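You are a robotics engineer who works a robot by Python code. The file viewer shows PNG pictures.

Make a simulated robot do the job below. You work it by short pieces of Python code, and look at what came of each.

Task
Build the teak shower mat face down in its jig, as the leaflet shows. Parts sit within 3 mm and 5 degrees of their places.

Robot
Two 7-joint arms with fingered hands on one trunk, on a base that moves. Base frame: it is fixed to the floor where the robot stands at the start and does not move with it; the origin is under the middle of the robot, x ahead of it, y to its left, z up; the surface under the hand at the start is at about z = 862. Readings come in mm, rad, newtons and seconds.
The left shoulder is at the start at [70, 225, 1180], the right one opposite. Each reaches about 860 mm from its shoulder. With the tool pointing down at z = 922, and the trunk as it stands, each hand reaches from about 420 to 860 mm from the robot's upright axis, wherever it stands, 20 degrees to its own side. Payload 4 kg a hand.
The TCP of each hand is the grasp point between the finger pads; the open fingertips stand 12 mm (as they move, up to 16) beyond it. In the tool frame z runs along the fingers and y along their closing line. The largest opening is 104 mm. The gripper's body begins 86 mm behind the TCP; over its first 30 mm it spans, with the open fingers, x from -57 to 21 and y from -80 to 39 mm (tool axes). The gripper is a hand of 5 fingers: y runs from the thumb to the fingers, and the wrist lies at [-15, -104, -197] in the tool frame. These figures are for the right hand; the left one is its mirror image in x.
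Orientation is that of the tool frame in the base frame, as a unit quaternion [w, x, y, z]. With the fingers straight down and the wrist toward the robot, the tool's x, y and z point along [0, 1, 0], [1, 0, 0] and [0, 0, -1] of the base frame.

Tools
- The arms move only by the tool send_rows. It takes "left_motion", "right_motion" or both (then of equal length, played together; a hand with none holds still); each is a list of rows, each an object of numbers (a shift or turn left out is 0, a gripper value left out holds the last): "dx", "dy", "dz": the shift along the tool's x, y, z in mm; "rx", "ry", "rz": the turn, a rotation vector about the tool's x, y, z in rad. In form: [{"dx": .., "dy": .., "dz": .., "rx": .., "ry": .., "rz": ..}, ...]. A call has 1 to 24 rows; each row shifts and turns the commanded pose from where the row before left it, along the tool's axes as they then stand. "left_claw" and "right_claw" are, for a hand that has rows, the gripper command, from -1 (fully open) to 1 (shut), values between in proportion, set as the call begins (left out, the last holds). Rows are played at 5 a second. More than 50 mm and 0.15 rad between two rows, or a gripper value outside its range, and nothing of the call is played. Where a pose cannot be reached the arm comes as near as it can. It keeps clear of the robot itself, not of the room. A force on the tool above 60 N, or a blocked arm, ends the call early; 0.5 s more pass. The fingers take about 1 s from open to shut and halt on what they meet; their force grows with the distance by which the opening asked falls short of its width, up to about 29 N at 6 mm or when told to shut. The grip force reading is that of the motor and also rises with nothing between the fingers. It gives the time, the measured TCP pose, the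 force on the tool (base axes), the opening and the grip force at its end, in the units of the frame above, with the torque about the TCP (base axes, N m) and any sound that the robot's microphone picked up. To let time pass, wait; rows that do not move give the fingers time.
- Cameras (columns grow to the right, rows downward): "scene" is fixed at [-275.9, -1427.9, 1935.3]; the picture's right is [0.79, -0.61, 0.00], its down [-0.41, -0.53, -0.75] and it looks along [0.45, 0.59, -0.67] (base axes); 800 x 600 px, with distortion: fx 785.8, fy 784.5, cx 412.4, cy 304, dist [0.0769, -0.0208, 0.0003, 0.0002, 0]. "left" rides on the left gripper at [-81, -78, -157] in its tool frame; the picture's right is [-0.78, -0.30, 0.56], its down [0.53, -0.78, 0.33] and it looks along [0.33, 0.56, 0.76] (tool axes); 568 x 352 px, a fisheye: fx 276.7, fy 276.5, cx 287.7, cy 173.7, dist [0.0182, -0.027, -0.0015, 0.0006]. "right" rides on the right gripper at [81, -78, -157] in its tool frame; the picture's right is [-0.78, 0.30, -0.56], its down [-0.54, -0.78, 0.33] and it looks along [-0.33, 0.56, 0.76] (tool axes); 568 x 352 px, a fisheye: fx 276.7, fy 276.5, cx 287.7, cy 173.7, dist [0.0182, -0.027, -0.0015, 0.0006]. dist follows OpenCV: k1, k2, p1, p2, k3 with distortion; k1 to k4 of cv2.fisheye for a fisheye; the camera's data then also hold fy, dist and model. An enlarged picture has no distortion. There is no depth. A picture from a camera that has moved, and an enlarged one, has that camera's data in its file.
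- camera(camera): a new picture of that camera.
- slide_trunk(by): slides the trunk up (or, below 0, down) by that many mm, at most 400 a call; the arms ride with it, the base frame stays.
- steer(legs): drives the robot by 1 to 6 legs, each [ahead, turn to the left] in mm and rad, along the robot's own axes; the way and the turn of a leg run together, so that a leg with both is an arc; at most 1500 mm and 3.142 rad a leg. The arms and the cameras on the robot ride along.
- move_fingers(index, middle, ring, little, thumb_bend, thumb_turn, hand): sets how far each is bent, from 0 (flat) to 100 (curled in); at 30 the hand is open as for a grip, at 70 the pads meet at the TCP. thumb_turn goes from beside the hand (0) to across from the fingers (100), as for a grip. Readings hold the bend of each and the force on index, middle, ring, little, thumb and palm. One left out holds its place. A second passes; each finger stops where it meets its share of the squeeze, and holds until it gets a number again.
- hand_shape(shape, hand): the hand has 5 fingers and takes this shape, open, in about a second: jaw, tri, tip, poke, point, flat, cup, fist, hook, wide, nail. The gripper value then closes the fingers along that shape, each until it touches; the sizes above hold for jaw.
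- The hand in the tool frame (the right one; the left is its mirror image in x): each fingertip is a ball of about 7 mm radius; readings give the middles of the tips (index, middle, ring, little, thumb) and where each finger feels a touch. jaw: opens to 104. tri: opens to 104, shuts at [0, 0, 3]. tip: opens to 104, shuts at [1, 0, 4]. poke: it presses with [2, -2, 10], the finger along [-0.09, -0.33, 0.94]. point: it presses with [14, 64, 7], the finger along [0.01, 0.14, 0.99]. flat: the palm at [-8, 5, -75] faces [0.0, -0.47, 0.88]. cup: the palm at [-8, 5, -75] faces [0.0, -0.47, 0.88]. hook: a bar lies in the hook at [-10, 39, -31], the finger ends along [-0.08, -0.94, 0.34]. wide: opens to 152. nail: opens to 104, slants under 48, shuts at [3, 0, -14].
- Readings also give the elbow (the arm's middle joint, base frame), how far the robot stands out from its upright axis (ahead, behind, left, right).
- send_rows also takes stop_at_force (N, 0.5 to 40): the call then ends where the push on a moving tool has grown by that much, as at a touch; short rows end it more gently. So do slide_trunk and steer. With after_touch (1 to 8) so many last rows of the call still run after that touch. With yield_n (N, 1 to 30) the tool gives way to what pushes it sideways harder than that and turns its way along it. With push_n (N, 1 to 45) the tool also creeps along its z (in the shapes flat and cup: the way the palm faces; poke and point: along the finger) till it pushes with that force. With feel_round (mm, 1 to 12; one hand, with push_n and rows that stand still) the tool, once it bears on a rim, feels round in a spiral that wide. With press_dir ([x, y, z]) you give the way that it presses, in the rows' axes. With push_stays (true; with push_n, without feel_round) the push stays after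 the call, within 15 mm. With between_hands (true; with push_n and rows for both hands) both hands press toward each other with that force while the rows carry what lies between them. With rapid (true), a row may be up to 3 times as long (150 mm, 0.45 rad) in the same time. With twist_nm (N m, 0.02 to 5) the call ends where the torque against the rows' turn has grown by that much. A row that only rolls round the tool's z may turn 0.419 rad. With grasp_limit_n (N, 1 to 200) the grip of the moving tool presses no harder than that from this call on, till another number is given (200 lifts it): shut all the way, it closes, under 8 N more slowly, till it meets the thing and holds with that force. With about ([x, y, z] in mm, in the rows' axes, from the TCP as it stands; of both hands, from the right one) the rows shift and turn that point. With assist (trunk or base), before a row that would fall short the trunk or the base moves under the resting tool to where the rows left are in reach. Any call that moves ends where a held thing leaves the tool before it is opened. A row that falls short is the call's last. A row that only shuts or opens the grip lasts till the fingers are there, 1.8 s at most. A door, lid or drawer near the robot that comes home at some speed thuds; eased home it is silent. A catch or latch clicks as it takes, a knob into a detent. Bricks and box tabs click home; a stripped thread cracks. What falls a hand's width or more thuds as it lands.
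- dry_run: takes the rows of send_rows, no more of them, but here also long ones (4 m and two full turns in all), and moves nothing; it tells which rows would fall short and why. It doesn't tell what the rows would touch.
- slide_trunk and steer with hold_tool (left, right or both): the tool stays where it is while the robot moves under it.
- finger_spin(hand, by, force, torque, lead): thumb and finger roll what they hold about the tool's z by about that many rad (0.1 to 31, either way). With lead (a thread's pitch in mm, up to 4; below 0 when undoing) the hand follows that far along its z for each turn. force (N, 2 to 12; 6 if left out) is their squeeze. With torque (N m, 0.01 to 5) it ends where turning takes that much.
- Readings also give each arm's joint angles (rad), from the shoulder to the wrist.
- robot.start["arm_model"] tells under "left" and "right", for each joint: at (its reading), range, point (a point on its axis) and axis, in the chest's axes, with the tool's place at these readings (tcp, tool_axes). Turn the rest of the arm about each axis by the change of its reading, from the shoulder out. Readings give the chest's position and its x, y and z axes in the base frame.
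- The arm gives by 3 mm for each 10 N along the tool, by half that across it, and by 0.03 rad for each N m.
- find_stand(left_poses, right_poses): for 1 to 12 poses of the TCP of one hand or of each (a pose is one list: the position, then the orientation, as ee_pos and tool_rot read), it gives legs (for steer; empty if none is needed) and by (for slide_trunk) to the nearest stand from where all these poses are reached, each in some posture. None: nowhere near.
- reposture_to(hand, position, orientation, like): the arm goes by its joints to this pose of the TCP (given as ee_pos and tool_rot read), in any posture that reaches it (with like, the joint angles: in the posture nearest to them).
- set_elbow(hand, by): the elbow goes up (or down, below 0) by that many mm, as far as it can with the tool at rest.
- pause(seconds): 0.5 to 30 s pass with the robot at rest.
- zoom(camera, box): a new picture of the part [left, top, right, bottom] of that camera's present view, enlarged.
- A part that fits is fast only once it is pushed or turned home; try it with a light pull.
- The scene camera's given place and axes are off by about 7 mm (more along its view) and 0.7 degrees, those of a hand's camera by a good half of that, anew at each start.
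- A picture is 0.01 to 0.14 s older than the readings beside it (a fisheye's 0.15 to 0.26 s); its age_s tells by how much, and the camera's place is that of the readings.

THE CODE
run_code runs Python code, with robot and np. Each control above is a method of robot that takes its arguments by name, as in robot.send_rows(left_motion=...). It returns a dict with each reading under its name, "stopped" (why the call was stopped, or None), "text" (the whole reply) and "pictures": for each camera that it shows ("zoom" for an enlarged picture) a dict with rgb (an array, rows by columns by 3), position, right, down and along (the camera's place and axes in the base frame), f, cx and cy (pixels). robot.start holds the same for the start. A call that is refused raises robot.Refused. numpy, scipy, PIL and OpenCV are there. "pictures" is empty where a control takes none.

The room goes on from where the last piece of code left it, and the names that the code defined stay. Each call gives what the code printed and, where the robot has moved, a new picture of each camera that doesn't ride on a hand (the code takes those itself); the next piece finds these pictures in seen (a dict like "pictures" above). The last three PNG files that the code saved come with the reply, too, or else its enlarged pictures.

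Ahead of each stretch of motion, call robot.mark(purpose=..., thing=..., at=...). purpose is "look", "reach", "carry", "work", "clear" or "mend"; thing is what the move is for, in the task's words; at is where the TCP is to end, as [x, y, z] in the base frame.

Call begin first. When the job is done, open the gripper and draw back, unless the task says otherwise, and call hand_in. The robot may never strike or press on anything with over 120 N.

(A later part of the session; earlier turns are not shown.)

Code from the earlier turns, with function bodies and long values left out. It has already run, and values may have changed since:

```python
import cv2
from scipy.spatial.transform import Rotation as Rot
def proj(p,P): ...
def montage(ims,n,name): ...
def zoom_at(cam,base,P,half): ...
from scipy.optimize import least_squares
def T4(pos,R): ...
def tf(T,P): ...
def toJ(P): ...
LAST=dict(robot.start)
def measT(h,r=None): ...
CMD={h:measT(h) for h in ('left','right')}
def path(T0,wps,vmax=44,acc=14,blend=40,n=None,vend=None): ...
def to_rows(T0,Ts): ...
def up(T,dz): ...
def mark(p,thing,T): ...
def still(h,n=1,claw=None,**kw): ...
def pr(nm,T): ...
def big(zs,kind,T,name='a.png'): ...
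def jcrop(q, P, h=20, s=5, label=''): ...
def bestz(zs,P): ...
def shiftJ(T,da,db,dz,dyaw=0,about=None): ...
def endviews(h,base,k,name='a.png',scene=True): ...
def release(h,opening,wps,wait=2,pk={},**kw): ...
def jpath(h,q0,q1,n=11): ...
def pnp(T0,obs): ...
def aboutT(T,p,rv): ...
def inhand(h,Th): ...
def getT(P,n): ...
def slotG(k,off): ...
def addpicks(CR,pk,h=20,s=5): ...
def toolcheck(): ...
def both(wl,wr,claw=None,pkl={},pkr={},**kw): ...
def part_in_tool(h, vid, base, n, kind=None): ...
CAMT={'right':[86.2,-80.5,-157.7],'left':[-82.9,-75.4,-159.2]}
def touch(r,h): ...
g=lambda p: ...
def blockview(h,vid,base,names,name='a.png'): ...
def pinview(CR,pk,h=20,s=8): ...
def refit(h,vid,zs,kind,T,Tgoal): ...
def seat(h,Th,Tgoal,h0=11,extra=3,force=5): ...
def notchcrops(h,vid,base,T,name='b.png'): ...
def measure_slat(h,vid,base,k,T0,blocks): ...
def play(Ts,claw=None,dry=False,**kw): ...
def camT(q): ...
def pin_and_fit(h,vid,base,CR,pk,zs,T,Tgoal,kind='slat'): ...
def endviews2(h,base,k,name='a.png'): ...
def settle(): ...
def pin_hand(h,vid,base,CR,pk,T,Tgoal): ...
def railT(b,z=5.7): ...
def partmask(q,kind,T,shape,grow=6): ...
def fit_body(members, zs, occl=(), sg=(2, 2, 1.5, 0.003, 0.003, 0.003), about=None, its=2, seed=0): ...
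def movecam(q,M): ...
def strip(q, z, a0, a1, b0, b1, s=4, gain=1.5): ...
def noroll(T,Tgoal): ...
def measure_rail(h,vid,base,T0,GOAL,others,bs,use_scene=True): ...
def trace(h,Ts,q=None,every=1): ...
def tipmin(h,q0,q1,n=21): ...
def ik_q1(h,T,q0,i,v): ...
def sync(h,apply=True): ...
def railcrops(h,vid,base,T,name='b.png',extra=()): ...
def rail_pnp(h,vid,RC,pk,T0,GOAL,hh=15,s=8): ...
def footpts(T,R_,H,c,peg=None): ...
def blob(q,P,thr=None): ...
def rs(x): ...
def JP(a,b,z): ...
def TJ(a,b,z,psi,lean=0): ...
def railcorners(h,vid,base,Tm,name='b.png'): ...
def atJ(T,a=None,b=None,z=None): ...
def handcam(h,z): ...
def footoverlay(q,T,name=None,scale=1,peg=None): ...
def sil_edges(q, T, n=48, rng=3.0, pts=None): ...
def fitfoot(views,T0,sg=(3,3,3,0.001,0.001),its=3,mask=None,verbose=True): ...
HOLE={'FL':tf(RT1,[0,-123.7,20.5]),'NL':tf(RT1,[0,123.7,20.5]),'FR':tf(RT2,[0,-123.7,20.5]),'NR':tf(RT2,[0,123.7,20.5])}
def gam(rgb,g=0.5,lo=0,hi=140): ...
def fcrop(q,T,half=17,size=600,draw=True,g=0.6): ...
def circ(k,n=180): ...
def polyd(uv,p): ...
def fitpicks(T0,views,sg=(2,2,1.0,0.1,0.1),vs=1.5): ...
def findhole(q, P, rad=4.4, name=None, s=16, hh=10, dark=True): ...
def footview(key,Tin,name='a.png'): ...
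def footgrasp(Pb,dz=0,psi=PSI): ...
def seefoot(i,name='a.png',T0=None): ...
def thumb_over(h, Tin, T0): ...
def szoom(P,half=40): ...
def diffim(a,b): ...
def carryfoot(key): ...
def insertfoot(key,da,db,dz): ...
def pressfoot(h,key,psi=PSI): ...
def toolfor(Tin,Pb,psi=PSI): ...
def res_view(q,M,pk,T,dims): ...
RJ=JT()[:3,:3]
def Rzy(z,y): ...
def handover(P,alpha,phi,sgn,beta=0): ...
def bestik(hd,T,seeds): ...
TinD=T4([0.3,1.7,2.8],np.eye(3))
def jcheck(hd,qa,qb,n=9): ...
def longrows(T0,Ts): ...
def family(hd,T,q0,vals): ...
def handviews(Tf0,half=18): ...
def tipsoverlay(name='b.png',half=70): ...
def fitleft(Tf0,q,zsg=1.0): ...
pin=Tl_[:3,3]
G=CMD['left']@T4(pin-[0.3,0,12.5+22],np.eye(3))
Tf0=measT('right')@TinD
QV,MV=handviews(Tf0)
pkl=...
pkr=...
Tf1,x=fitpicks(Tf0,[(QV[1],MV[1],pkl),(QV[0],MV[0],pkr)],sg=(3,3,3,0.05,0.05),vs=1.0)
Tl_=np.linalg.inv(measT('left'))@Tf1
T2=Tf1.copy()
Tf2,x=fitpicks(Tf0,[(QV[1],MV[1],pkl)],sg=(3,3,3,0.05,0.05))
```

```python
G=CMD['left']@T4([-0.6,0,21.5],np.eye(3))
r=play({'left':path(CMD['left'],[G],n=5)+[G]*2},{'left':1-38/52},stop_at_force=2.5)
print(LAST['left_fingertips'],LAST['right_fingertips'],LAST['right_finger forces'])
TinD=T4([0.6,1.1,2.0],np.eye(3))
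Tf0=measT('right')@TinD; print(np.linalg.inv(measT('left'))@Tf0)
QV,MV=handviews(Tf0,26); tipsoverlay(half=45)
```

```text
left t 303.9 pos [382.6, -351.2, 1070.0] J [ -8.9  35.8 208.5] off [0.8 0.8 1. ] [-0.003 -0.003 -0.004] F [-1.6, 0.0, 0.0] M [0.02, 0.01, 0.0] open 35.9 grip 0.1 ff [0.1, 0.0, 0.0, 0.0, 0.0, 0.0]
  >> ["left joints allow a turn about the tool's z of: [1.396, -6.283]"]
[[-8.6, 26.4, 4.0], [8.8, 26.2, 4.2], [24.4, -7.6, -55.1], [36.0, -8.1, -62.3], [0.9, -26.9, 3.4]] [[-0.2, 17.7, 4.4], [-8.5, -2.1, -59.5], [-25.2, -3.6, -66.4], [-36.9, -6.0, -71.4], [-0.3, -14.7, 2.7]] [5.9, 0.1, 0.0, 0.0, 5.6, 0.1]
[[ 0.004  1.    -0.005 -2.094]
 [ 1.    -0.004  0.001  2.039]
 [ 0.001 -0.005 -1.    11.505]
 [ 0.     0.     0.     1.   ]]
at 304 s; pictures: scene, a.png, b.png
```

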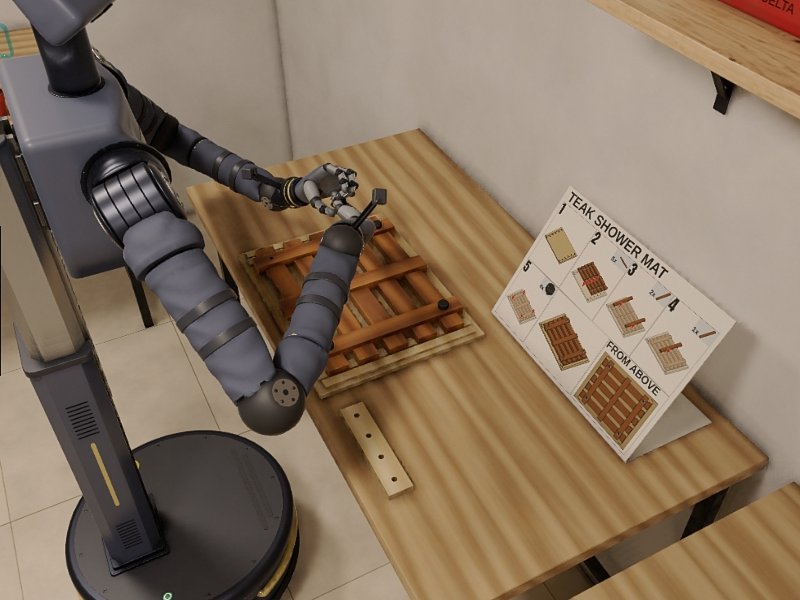

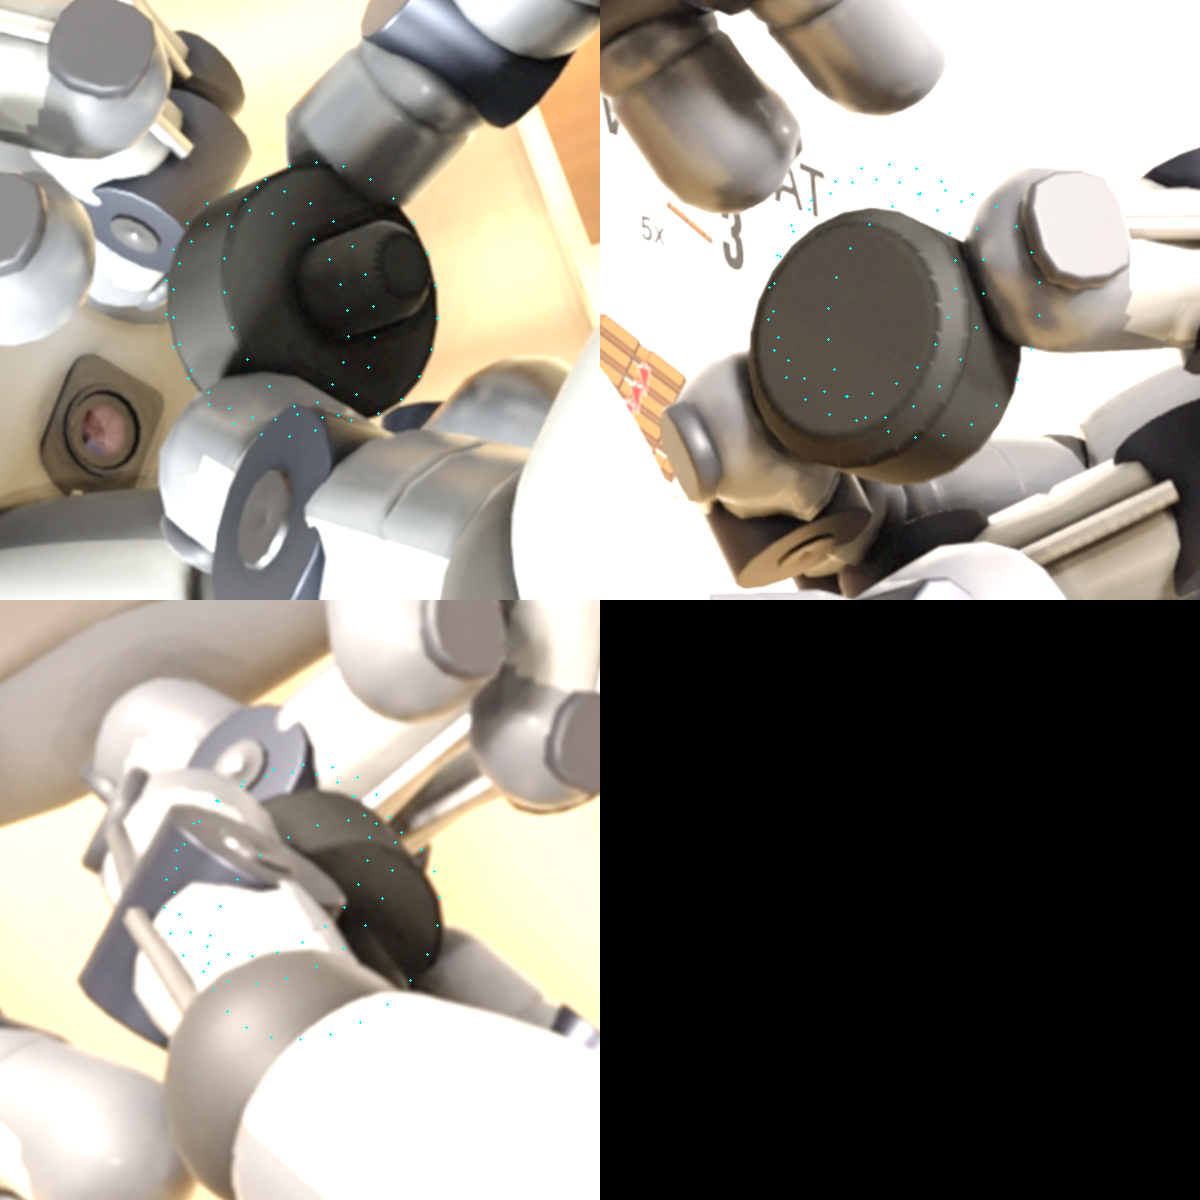

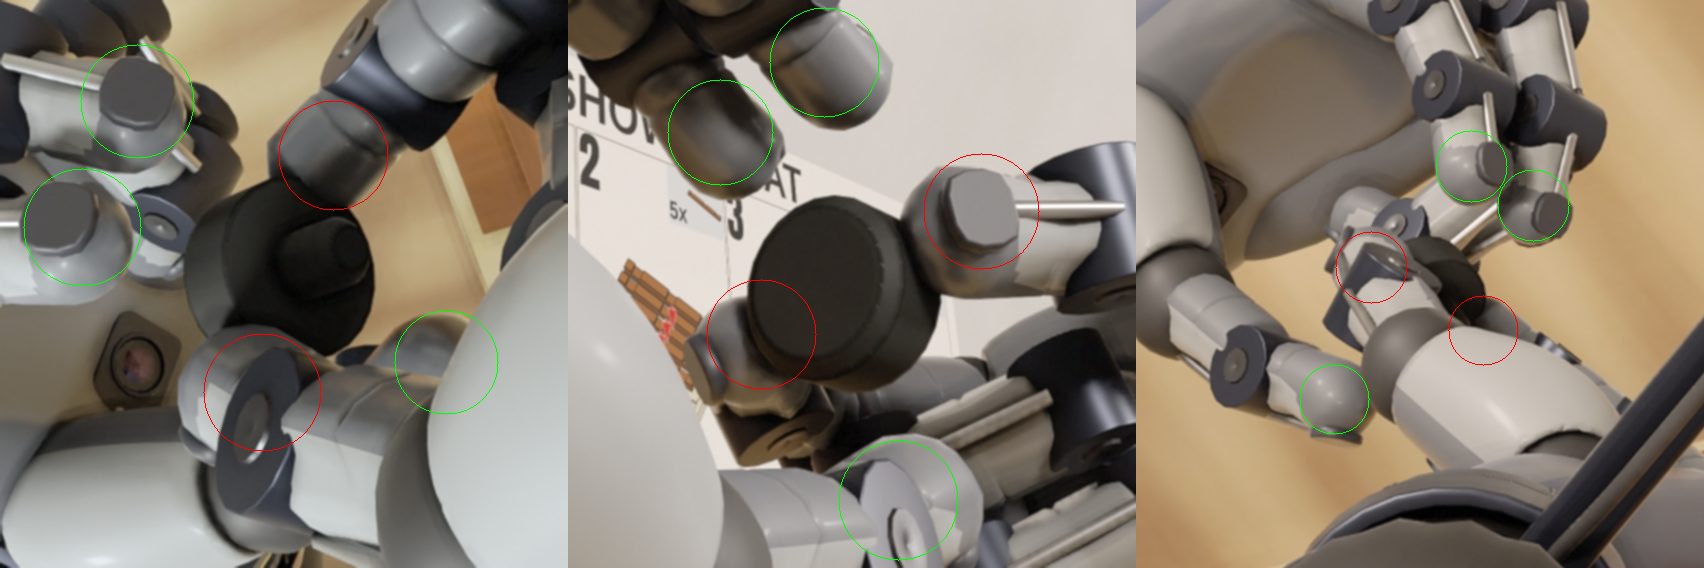

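```python
pkl={2:[(164,340),(175,290),(215,240),(270,224),(315,245),(338,295),(337,345),(315,400),(275,432),(230,440),(190,422),(170,385)],1:[(350,265),(367,315),(362,375),(335,425),(290,458),(245,468)],0:[(420,370),(398,425),(360,468),(310,483)],'s':[(151,350),(163,290),(200,238),(245,212),(280,209),(320,222),(365,243)]}
T0_=measT('left')@T4([0.5,-0.8,12.4],np.eye(3)); T0_[:3,:3]=Tf0[:3,:3]
for zs in (0.8,3):
    Tf2,x=fitpicks(T0_,[(QV[1],MV[1],pkl)],sg=(3,3,zs,0.05,0.05)); print((np.linalg.inv(measT('left'))@Tf2)[:3])
```

```text
x [ 0.582  0.86  -0.307  0.014 -0.006] sd [0.326 0.326 0.597 0.013 0.012] rms 0.22
[[ 0.004  1.    -0.018  1.363]
 [ 1.    -0.004 -0.005 -0.222]
 [-0.005 -0.018 -1.    12.704]]
x [ 0.716  0.985 -0.571  0.014 -0.007] sd [0.429 0.413 0.806 0.013 0.013] rms 0.22
[[ 0.004  1.    -0.019  1.49 ]
 [ 1.    -0.004 -0.006 -0.088]
 [-0.006 -0.019 -1.    12.967]]
at 304 s; pictures: none, as the robot has not moved
```

```python
r=still('left',10,claw=1,grasp_limit_n=8)
print(LAST['left_fingertips'],LAST.get('left_touch')); print(LAST['right_fingertips'],LAST.get('right_touch'),LAST['right_finger forces'],LAST['right_contact_force'])
QV,MV=handviews(Tf0,26)
```

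```text
left t 306.9 pos [382.8, -351.3, 1070.1] J [ -8.7  35.7 208.6] off [1.  0.7 1.1] [-0.003 -0.003 -0.004] F [1.0, 0.3, 0.6] M [0.02, 0.01, 0.01] open 13.2 grip 5.7 ff [3.5, 3.3, 0.1, 0.0, 5.4, 0.1]
  >> ["left joints allow a turn about the tool's z of: [1.396, -6.283]"]
[[-9.2, 12.8, 3.7], [9.5, 12.9, 4.0], [25.6, -5.5, -65.5], [37.3, -5.7, -70.3], [0.7, -16.7, 4.1]] [[-5.9, 8.6, 3.5], [5.6, 9.3, 3.9], None, None, [0.1, -10.8, 3.3]]
[[-0.2, 17.7, 4.4], [-8.5, -2.1, -59.5], [-25.2, -3.6, -66.4], [-36.9, -6.0, -71.4], [-0.3, -14.7, 2.7]] [[0.7, 13.0, 3.1], None, None, None, [1.6, -9.4, 2.8]] [6.3, 0.0, 0.0, 0.0, 6.7, 0.1] [-0.7, -0.5, -0.5]
at 307 s; pictures: scene, a.png
```

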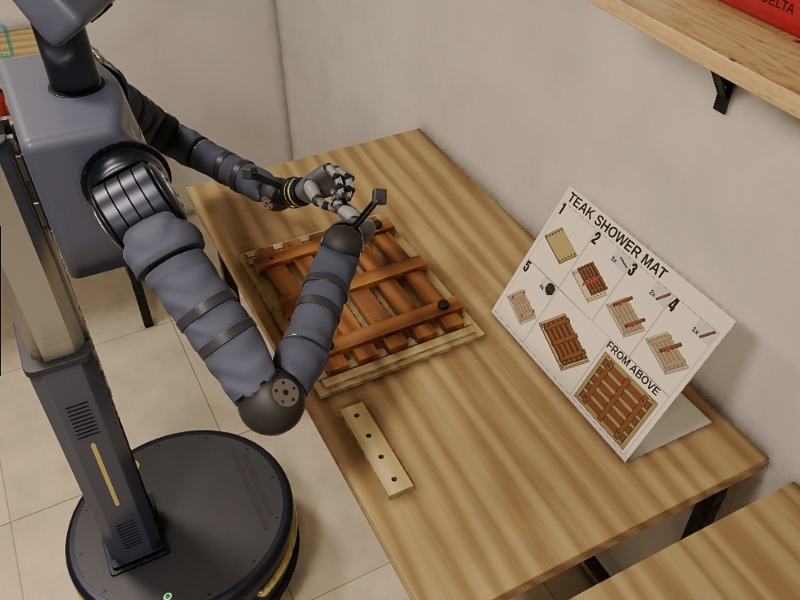

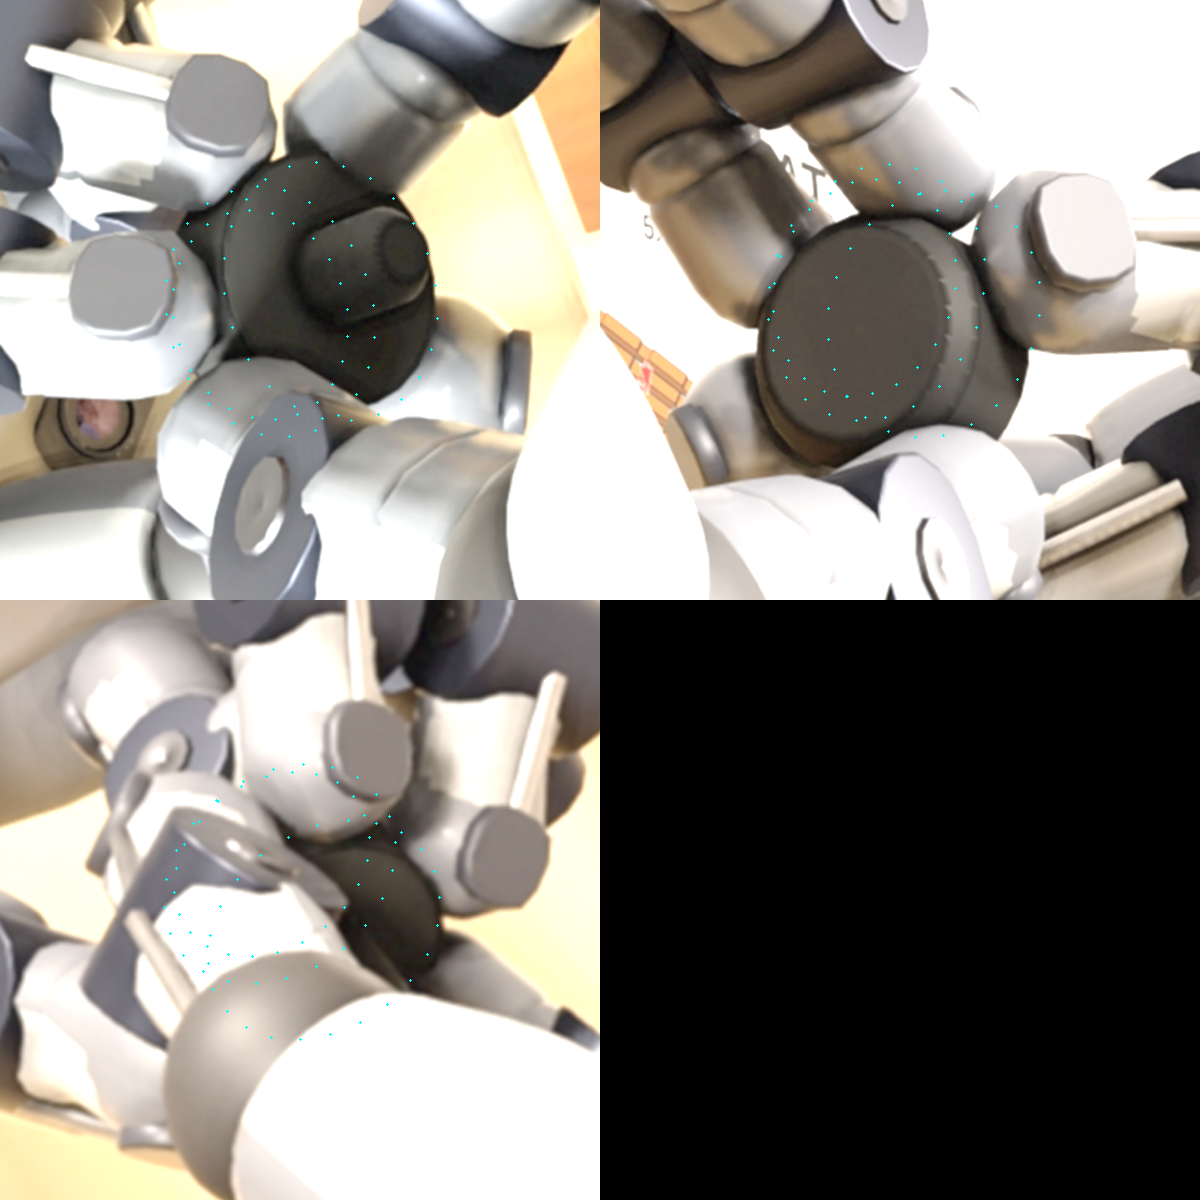

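```python
T0=CMD['right']; Tb=T0@T4([0,0,-45],np.eye(3))
mark('clear','foot',Tb)
r=play({'right':[T0]*3+path(T0,[Tb],n=4)+[Tb]},{'right':1-50/52})
print(LAST['left_fingertips'],LAST.get('left_touch'),LAST['left_finger forces'])
TinL=T4([0.6,-0.5,12.6],np.diag([1,-1,-1.]))
Tf0=measT('left')@TinL
QV,MV=handviews(Tf0,20)
```

```text
right t 309.7 pos [371.4, -407.4, 1070.8] J [-10.7 -21.5 209.3] off [-0.8 -0.4 -0.7] [0.002 0.001 0.002] F [0.2, 0.6, -0.3] M [0.0, 0.04, 0.03] open 50.3 grip 0.0 ff [0.1, 0.0, 0.1, 0.0, 0.1, 0.0]
  >> ["right joints allow a turn about the tool's z of: [2.443, -0.524]"]
[[-9.2, 12.8, 3.7], [9.5, 12.9, 4.0], [25.2, -3.3, -65.5], [37.3, -5.7, -70.3], [0.7, -16.7, 4.1]] [[-6.9, 7.4, 3.8], [5.9, 9.3, 4.0], None, None, [-0.2, -11.5, 3.7]] [3.4, 2.9, 0.0, 0.1, 6.0, 0.0]
at 310 s; pictures: scene, a.png
```

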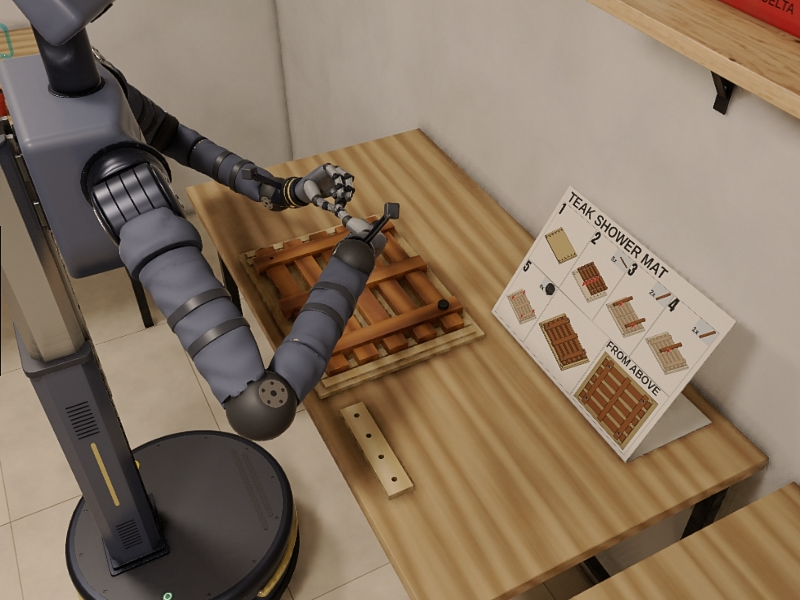

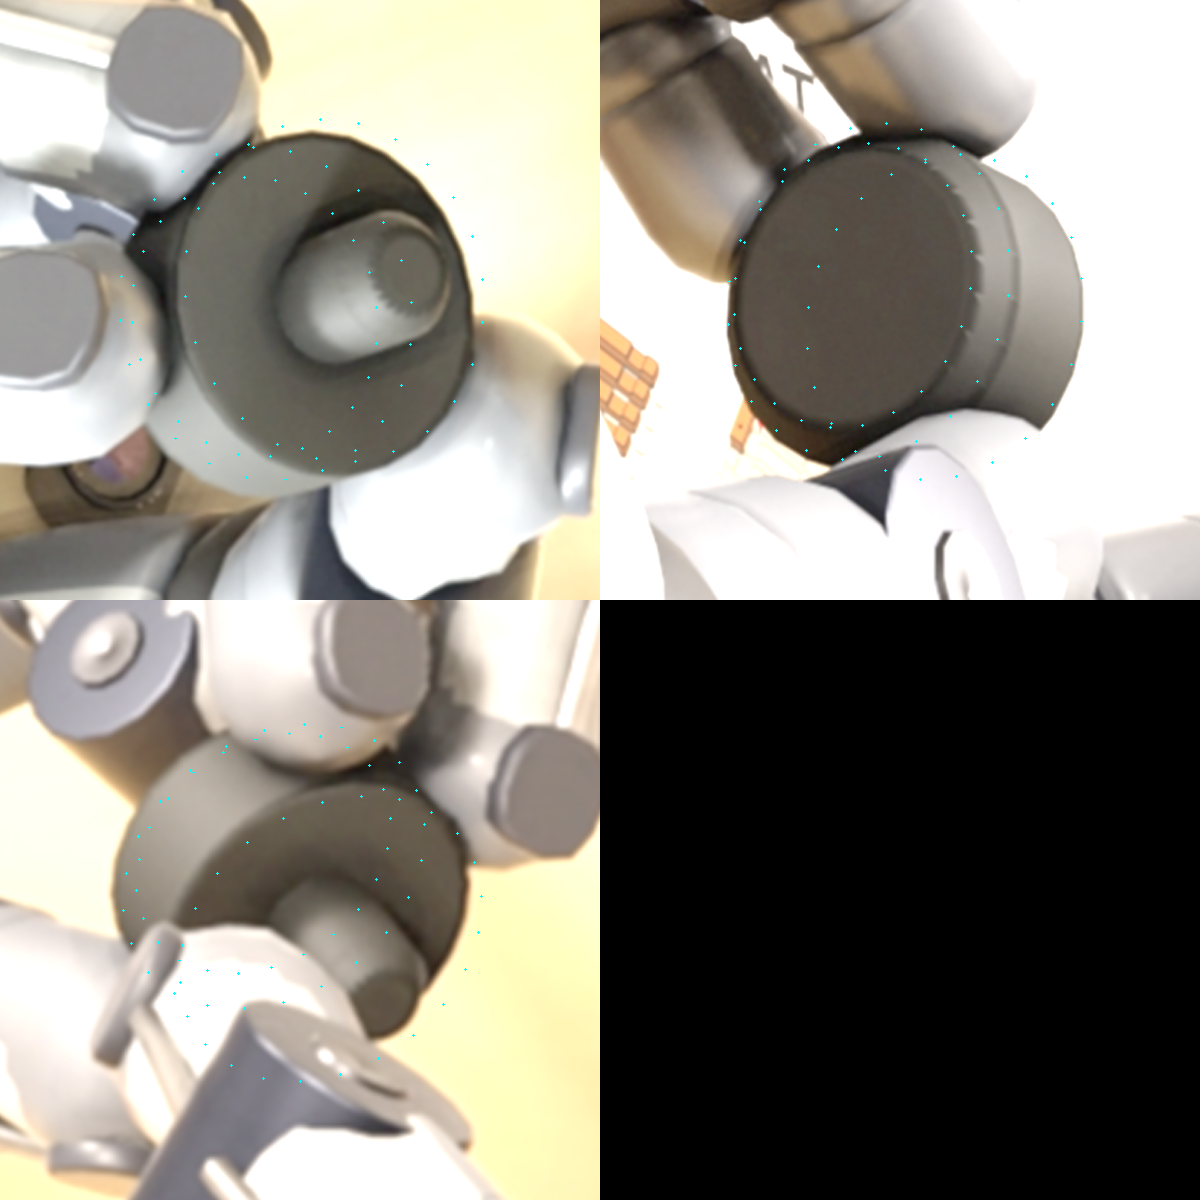

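```python
pkr={0:[(180,290),(186,230),(215,180),(255,145),(315,132),(385,155),(440,215),(468,290),(472,335),(455,390),(400,452),(335,474),(270,455),(215,405),(190,355)],'s':[(155,435),(195,478),(250,497)]}
pkl={2:[(138,310),(150,245),(190,185),(255,146),(320,160),(365,215),(378,290),(360,360),(325,403),(240,425),(180,412),(148,365)],1:[(385,175),(410,220),(418,280),(408,345),(385,400)],0:[(430,185),(468,230),(483,290),(478,360),(445,425)],'s':[(127,310),(135,375),(175,435),(225,462)]}
pks={0:[(180,315),(215,255),(270,205),(340,183),(410,190),(455,230),(468,280),(460,335),(430,385)],'s':[(113,290),(125,235),(165,175),(220,135),(120,335)]}
Tf1,x=fitpicks(Tf0,[(QV[1],MV[1],pkl),(QV[0],MV[0],pkr),(QV[2],MV[2],pks)],sg=(2,2,1.0,0.05,0.05),vs=1.0)
print((np.linalg.inv(measT('left'))@Tf1)[:3])
def toimg(q,M,P): return proj(q,P)@M[:,:2].T+M[:,2]
def rs(y):
    T=Tf1@T4([0,0,0],Rot.from_rotvec([y[0],y[1],0]).as_matrix()); o=[]
    for j,uv in ((0,(407,267)),(2,(385,403))):
        P=tf(T,[0,0,-y[2]])+x[5+(0 if j==0 else 3):8+(0 if j==0 else 3)]; o+=list((toimg(QV[j],MV[j],P)-uv)/15/0.15)
    return np.r_[o,y[:2]/0.03]
s_=least_squares(rs,[0,0,10.]); print(s_.x,np.round(s_.fun,1))
TinL=np.linalg.inv(measT('left'))@Tf1@T4([0,0,0],Rot.from_rotvec([s_.x[0]*0.7,s_.x[1]*0.7,0]).as_matrix()); print(TinL)
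h='left'; TinF=TinL
TH=toolfor(TinF,HOLE['NL']+[0,0,31],psi=-62)
Tl=path(CMD['left'],[up(TH,60),TH],vmax=40,blend=50); print(len(Tl))
TRr=TJ(-60,-330,200,40)
Tr=path(CMD['right'],[TRr],n=len(Tl)); rows=to_rows(CMD['right'],Tr); print(max(np.linalg.norm([r_['rx'],r_['ry'],r_['rz']]) for r_ in rows))
trace('left',Tl,every=3); trace('right',Tr,every=4)
for a,b in list(zip(Tl,Tr))[::3]: print(np.round(toJ(a[:3,3])),np.round(toJ(tf(a,CAMT['left']))),np.round(toJ(b[:3,3])))
play({'left':Tl,'right':Tr},dry=True)
```

```text
x [-0.059  0.702  0.464 -0.008 -0.041  0.194  1.295  0.372  0.486  0.563  0.987] sd [0.243 0.237 0.47  0.01  0.007] rms 0.15
[[ 0.999  0.    -0.041  0.541]
 [-0.    -1.    -0.008 -1.202]
 [-0.041  0.008 -0.999 12.136]]
[ 0.013 -0.009  9.689] [-0.3  0.4  0.4  0.2  0.4 -0.3]
[[ 0.999 -0.    -0.048  0.541]
 [-0.    -1.     0.001 -1.202]
 [-0.048 -0.001 -0.999 12.136]
 [ 0.     0.     0.     1.   ]]
18
0.13756415012640466
[ 0.5   0.66 -1.16  1.8  -2.52 -0.57 -2.15] 0.0 [-240.  491.  185.]
[ 0.6   0.83 -1.24  1.95 -2.58 -0.37 -2.13] 0.0 [-237.  534.  229.]
[ 0.89  1.   -1.49  2.12 -2.68 -0.12 -2.06] 0.0 [-223.  570.  298.]
[ 1.38  1.03 -1.93  2.27 -2.63  0.11 -2.07] 0.0 [-196.  577.  378.]
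[ 1.69  0.94 -2.17  2.4  -2.47  0.41 -2.19] 0.0 [-168.  560.  434.]
[ 1.65  0.82 -2.22  2.41 -2.54  0.64 -2.18] 0.0 [-140.  533.  427.]
[ 1.55  0.81 -2.22  2.36 -2.63  0.63 -2.16] 0.0 [-138.  531.  405.]
[ 0.26  1.05 -0.55  2.17  1.52 -0.61  1.67] 0.0 [-326. -427.  258.]
[ 0.24  1.2  -0.41  2.09  1.8  -0.8   1.07] 0.0 [-339. -449.  301.]
[ 0.18  1.37 -0.27  2.03  1.9  -0.95  0.49] 0.0 [-355. -467.  355.]
[ 0.19  1.74 -0.42  2.03  2.12 -0.76 -0.19] 0.0 [-378. -472.  471.]
[ 0.4   1.91 -0.73  2.05  2.19 -0.63 -0.73] 0.0 [-411. -461.  515.]
[ 0.41  1.91 -0.74  2.05  2.19 -0.62 -0.75] 0.0 [-413. -460.  516.]
[-11.  36. 206.] [-125.  196.  212.] [-11. -24. 210.]
[-31.  57. 193.] [-138.  215.  238.] [-18. -72. 208.]
[-56.  82. 175.] [-158.  223.  267.] [ -28. -134.  206.]
[-82. 108. 158.] [-181.  216.  288.] [ -38. -196.  204.]
[-107.  133.  141.] [-207.  199.  296.] [ -48. -259.  202.]
[-124.  150.   96.] [-227.  184.  259.] [ -58. -317.  200.]
every row is in reach
left fingertips at the last pose, as now bent (base frame): [[285.0, -236.0, 929.0], [302.0, -230.0, 928.0], [314.0, -208.0, 996.0], [325.0, -202.0, 1000.0], [284.0, -205.0, 929.0]]
right fingertips at the last pose, as now bent (base frame): [[300.0, -687.0, 1058.0], [274.0, -713.0, 1109.0], [279.0, -729.0, 1117.0], [283.0, -739.0, 1124.0], [244.0, -720.0, 1059.0]]
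at 310 s; pictures: scene
```

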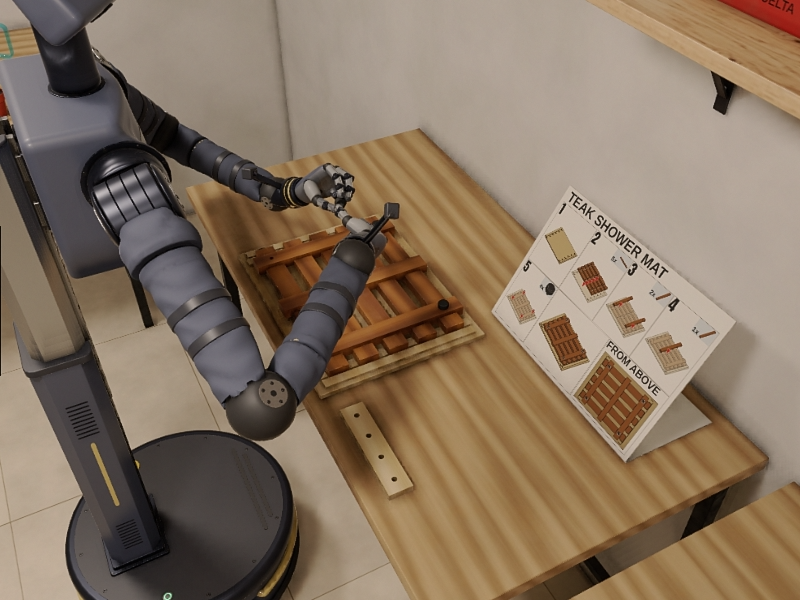

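```python
TRr=TJ(-30,-320,120,30)
Tl=path(CMD['left'],[up(TH,60),TH],vmax=38,blend=50)
Tr=path(CMD['right'],[TRr],n=len(Tl)); Tl=Tl+[Tl[-1]]*2; Tr=Tr+[Tr[-1]]*2
q=trace('right',Tr,every=6)
t=robot.dry_run(left_motion=to_rows(CMD['left'],Tl),right_motion=to_rows(CMD['right'],Tr))['text']; print(t[:200]); assert t.startswith('every row')
mark('carry','foot',toolfor(TinF,HOLE['NL'],psi=-62))
r=play({'left':Tl,'right':Tr})
print(LAST['left_joint angles'],LAST['left_fingertips'])
def footview2(hd,key,Tin):
    b_=robot.camera(camera=hd)['pictures'][hd]; q0=handcam(hd,b_); Tm=measT(hd); Tf0=Tm@Tin
    z=zoom_at(hd,q0,(Tf0[:3,3]+HOLE[key])/2+[0,0,3],44); qr=handcam(hd,z)
    Q,im=findhole(qr,HOLE[key],4.4); a,Ma=fcrop(qr,Tf0)
    qs=szoom((Tf0[:3,3]+HOLE[key])/2,40); b,Mb=fcrop(qs,Tf0); Qs,im2=findhole(qs,HOLE[key],4.4)
    montage([a,b],2,'a.png'); montage([cv2.resize(z['rgb'],(480,480)),cv2.resize(im,(480,480)),cv2.resize(im2,(480,480))],3,'b.png')
    print('hole J',toJ(Q),'scene',toJ(Qs),'foot J',toJ(Tf0[:3,3]),'axis',RJ.T@Tf0[:3,2])
    return dict(qr=qr,qs=qs,Ma=Ma,Mb=Mb,Q=Q,Qs=Qs,Tm=Tm,Tf0=Tf0)
V=footview2('left','NL',TinF)
```

```text
[ 0.26  1.05 -0.55  2.17  1.51 -0.61  1.67] 0.0 [-326. -426.  257.]
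[ 0.26  1.24 -0.43  2.03  1.75 -0.86  0.85] 0.0 [-340. -454.  314.]
[ 0.14  1.5  -0.39  2.    1.7  -0.77  0.14] 0.0 [-364. -474.  393.]
[ 0.09  1.72 -0.55  2.01  1.69 -0.45 -0.26] 0.0 [-373. -473.  462.]
[ 0.09  1.72 -0.55  2.01  1.69 -0.45 -0.26] 0.0 [-373. -473.  462.]
every row is in reach
left fingertips at the last pose, as now bent (base frame): [[284.0, -236.0, 928.0], [301.0, -230.0, 928.0], [314.0, -208.0, 996.0], [325.0, -202.0, 1000.0], [283.0, -205.0, 929.
left t 313.9 pos [288.7, -220.1, 932.1] J [-123.1  149.6   70.6] off [ 0.5 -0.3  1.4] [-0.009 -0.005 -0.002] F [0.3, 0.9, 0.6] M [-0.01, 0.01, 0.02] open 13.6 grip 6.1 ff [3.4, 2.0, 0.0, 0.0, 5.1, 0.0]
right t 313.9 pos [302.3, -697.9, 981.8] J [ -31.  -319.4  120.3] off [-0.9  0.8  0.3] [-0.002  0.004  0.004] F [0.6, -0.4, 0.6] M [0.0, -0.02, 0.02] open 50.3 grip 0.0 ff [0.0, 0.0, 0.0, 0.0, 0.0, 0.1]
  >> ["left joints allow a turn about the tool's z of: [0.524, -5.934]", "right joints allow a turn about the tool's z of: [0.0, -2.967]"]
[1.398, 0.878, -2.049, 2.363, -2.557, 0.691, -2.327] [[-8.4, 11.9, 4.4], [9.5, 12.9, 4.0], [25.2, -3.3, -65.5], [37.3, -4.7, -69.5], [0.7, -16.7, 4.1]]
hole r 4.4 score 0.10 shift [-0.09  0.47]
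hole r 4.2 score 0.23 shift [0.19 0.66]
hole J [-124.306  151.34    26.11 ] scene [-124.025  151.528   26.11 ] foot J [-123.601  150.579   58.448] axis [-0.006  0.008  1.   ]
at 314 s; pictures: scene, a.png, b.png
```

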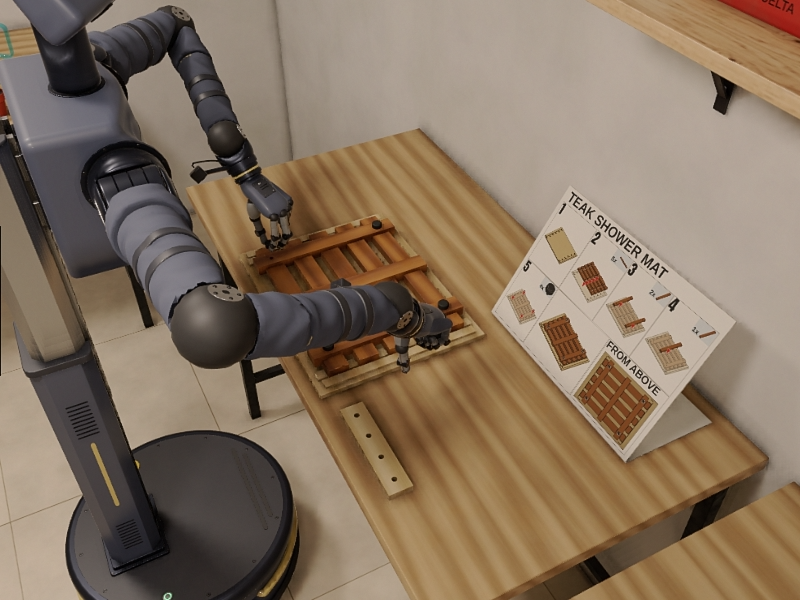

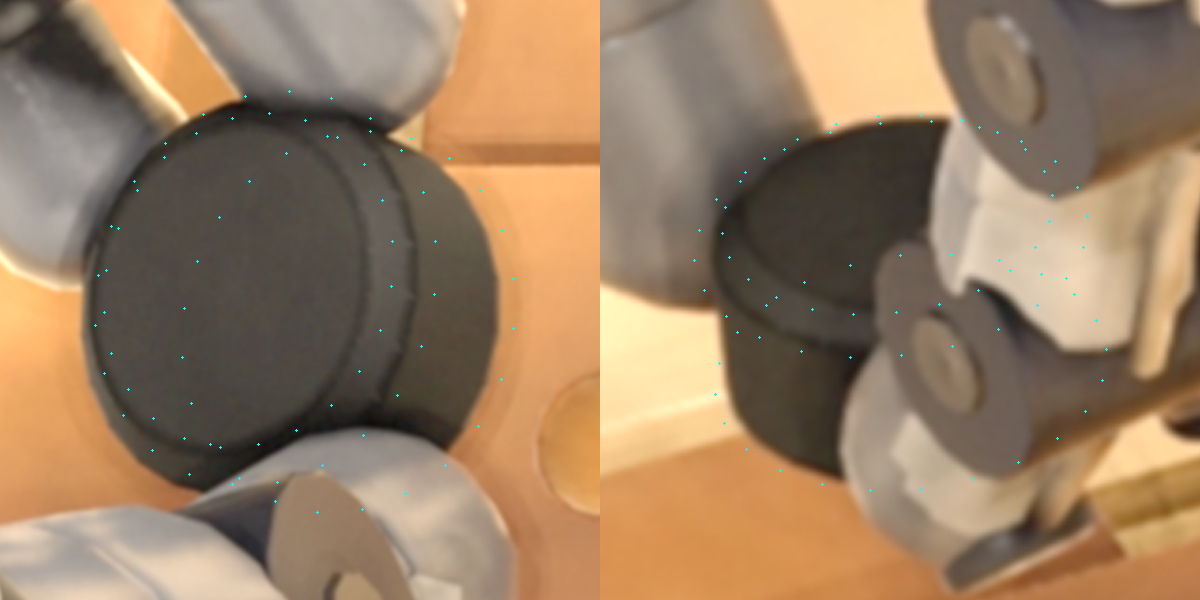

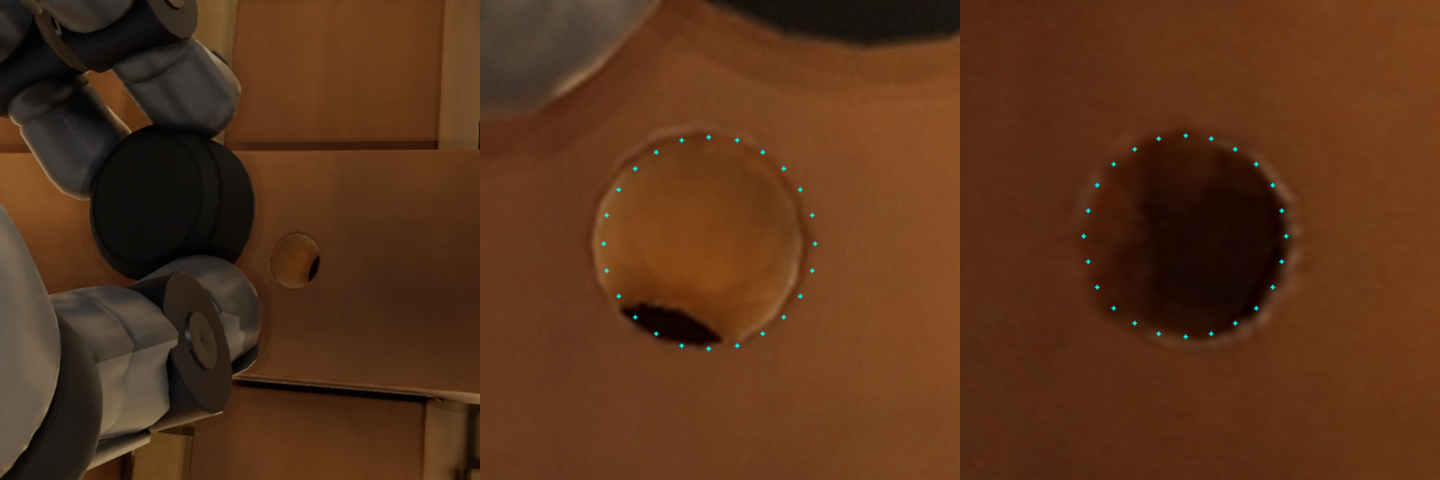

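```python
pkl={0:[(385,133),(420,150),(465,195),(492,255),(500,305),(490,375),(450,447)],1:[(380,155),(402,200),(413,260),(411,320),(398,370),(378,405)],2:[(250,123),(310,150),(350,200),(367,265),(360,335),(335,390),(290,430),(200,450),(150,430),(112,385),(93,320)],'s':[(82,310),(92,385),(135,452),(195,490),(100,240),(170,135),(240,102)]}
pks={'s':[(112,250),(120,210),(160,165),(220,132),(290,118),(345,120),(118,310),(128,385),(150,428),(190,460),(240,478)],1:[(118,268),(150,305),(200,335),(255,345)],2:[(140,215),(150,255),(200,288),(275,302)]}
Tf1,x=fitpicks(V['Tf0'],[(V['qr'],V['Ma'],pkl),(V['qs'],V['Mb'],pks)],sg=(2,2,0.5,0.05,0.05),vs=1.0)
T2=Tf1.copy(); T2[:3,3]+=x[5:8]
print('axis',RJ.T@Tf1[:3,2]); print('hand view: foot',toJ(Tf1[:3,3]),'tip',toJ(tf(Tf1,[0,0,-9.7])),'hole',[-124.05,151.8]); print('scene: foot',toJ(T2[:3,3]),'tip',toJ(tf(T2,[0,0,-9.7])),'hole',[-124.13,151.4])
Ts_,x=fitpicks(V['Tf0'],[(V['qs'],V['Mb'],pks)],sg=(2,2,0.5,0.05,0.05)); print('scene only axis',RJ.T@Ts_[:3,2],toJ(Ts_[:3,3]))
Tl_,x=fitpicks(V['Tf0'],[(V['qr'],V['Ma'],pkl)],sg=(2,2,0.5,0.05,0.05)); print('hand only axis',RJ.T@Tl_[:3,2],toJ(Tl_[:3,3]))
print(toJ(V['qr']['position']))
```

```text
x [ 0.832 -0.332 -0.441 -0.009  0.049 -0.073  0.114  0.051] sd [0.205 0.231 0.439 0.009 0.007] rms 0.14
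axis [0.033 0.039 0.999]
hand view: foot [-122.708  150.671   58.012] tip [-123.024  150.293   48.325] hole [-124.05, 151.8]
scene: foot [-122.799  150.772   58.063] tip [-123.115  150.394   48.376] hole [-124.13, 151.4]
x [ 0.492 -0.48  -0.024  0.002  0.048] sd [0.459 0.487 0.476 0.014 0.011] rms 0.11
scene only axis [0.037 0.029 0.999] [-122.941  150.385   58.43 ]
x [ 0.856 -0.457 -0.55  -0.019  0.053] sd [0.248 0.283 0.527 0.012 0.01 ] rms 0.15
hand only axis [0.032 0.049 0.998] [-122.627  150.571   57.905]
[-227.293  185.26   232.824]
at 314 s; pictures: none, as the robot has not moved
```

```python
h='left'
TinF=np.linalg.inv(measT(h))@Tf1
ax=Tf1[:3,2]; v=np.cross(ax,[0,0,1]); Rc=Rot.from_rotvec(v).as_matrix(); c=Tf1[:3,3]
T1=T4(c-Rc@c,Rc)@CMD[h]; T1=shiftJ(T1,-1.35,0.9,0)
Ts=[up(T1,-d) for d in (4,9,14,18,21,24,27,30,30)]
r=play({h:Ts},stop_at_force=5)
print(toJ((measT(h)@TinF)[:3,3]),LAST[h+'_fingertips'],LAST.get(h+'_touch'))
def lookfoot(key):
    b_=robot.camera(camera=h)['pictures'][h]; q0=handcam(h,b_); Tf0=measT(h)@TinF
    qr=handcam(h,zoom_at(h,q0,Tf0[:3,3],40)); qs=szoom(HOLE[key],30)
    a,Ma=fcrop(qr,Tf0,20); b,Mb=fcrop(qs,Tf0,20); montage([a,b],2,'a.png'); return Tf0,qr,Ma,qs,Mb
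LF=lookfoot('NL')
```

```text
left t 315.9 pos [287.1, -221.1, 902.8] J [-124.5  148.4   41.3] off [ 0.5 -2.   2.1] [-0.01  -0.002 -0.002] F [-1.2, -0.2, 2.6] M [-0.03, -0.01, 0.01] open 12.7 grip 6.1 ff [7.5, 2.1, 0.0, 0.0, 5.7, 0.0]
  >> ["left joints allow a turn about the tool's z of: [0.524, -0.349]"]
[-123.75   149.892   28.776] [[-8.4, 11.9, 4.4], [9.5, 12.9, 4.0], [25.2, -3.3, -65.5], [37.3, -4.7, -69.5], [0.7, -16.7, 4.1]] [[-6.0, 10.3, 6.5], [5.8, 8.1, 4.6], None, None, [0.2, -11.7, 2.9]]
at 316 s; pictures: scene, a.png
```

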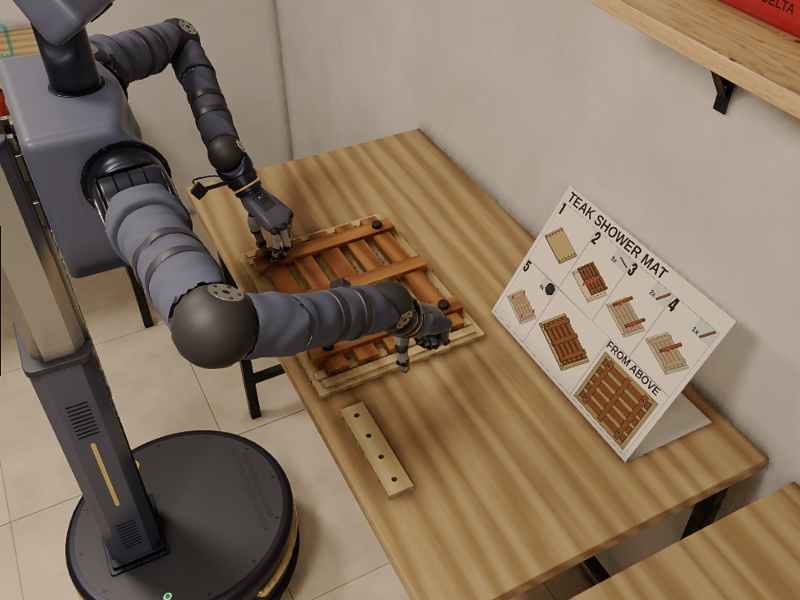

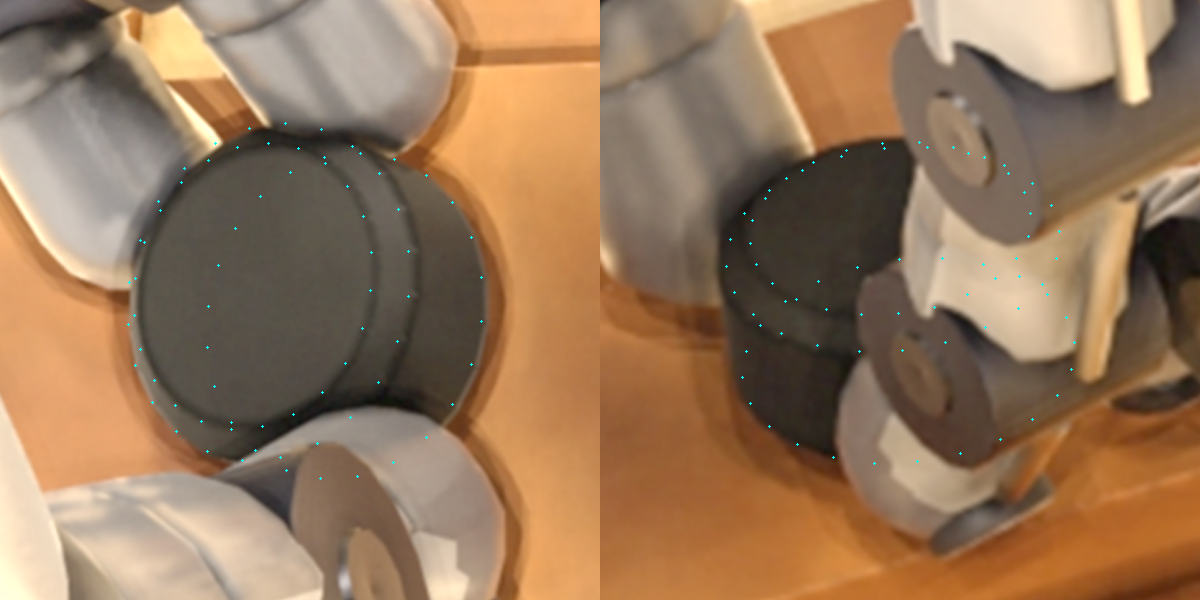

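```python
r=pressfoot('left','NL',psi=-62)
```

```text
left t 318.7 pos [299.9, -248.0, 917.6] J [-107.4  124.    56.1] off [ 1.  -0.8  1.5] [-0.006  0.001 -0.   ] F [0.1, 0.3, -0.1] M [0.01, 0.01, 0.01] open 40.6 grip 0.0 ff [0.1, 0.1, 0.1, 0.1, 0.0, 0.1]
  >> ["left joints allow a turn about the tool's z of: [0.524, -5.934]"]
left t 320.3 pos [300.4, -250.3, 911.5] J [-106.6  121.8   50. ] off [ 1.5 -3.1 -4.6] [ 0.002  0.    -0.002] F [0.1, 0.5, 18.5] M [0.57, 0.24, -0.03] open 42.1 grip 0.1 ff [0.0, 0.0, 0.1, 0.1, 18.1, 0.0]
  >> ["left joints allow a turn about the tool's z of: [0.524, -0.349]", 'heard: snap']
[None, None, None, None, [-2.3, -34.1, 13.0]]
sync left [ 0.987 -1.722  5.178]
at 320 s; pictures: scene, a.png
```

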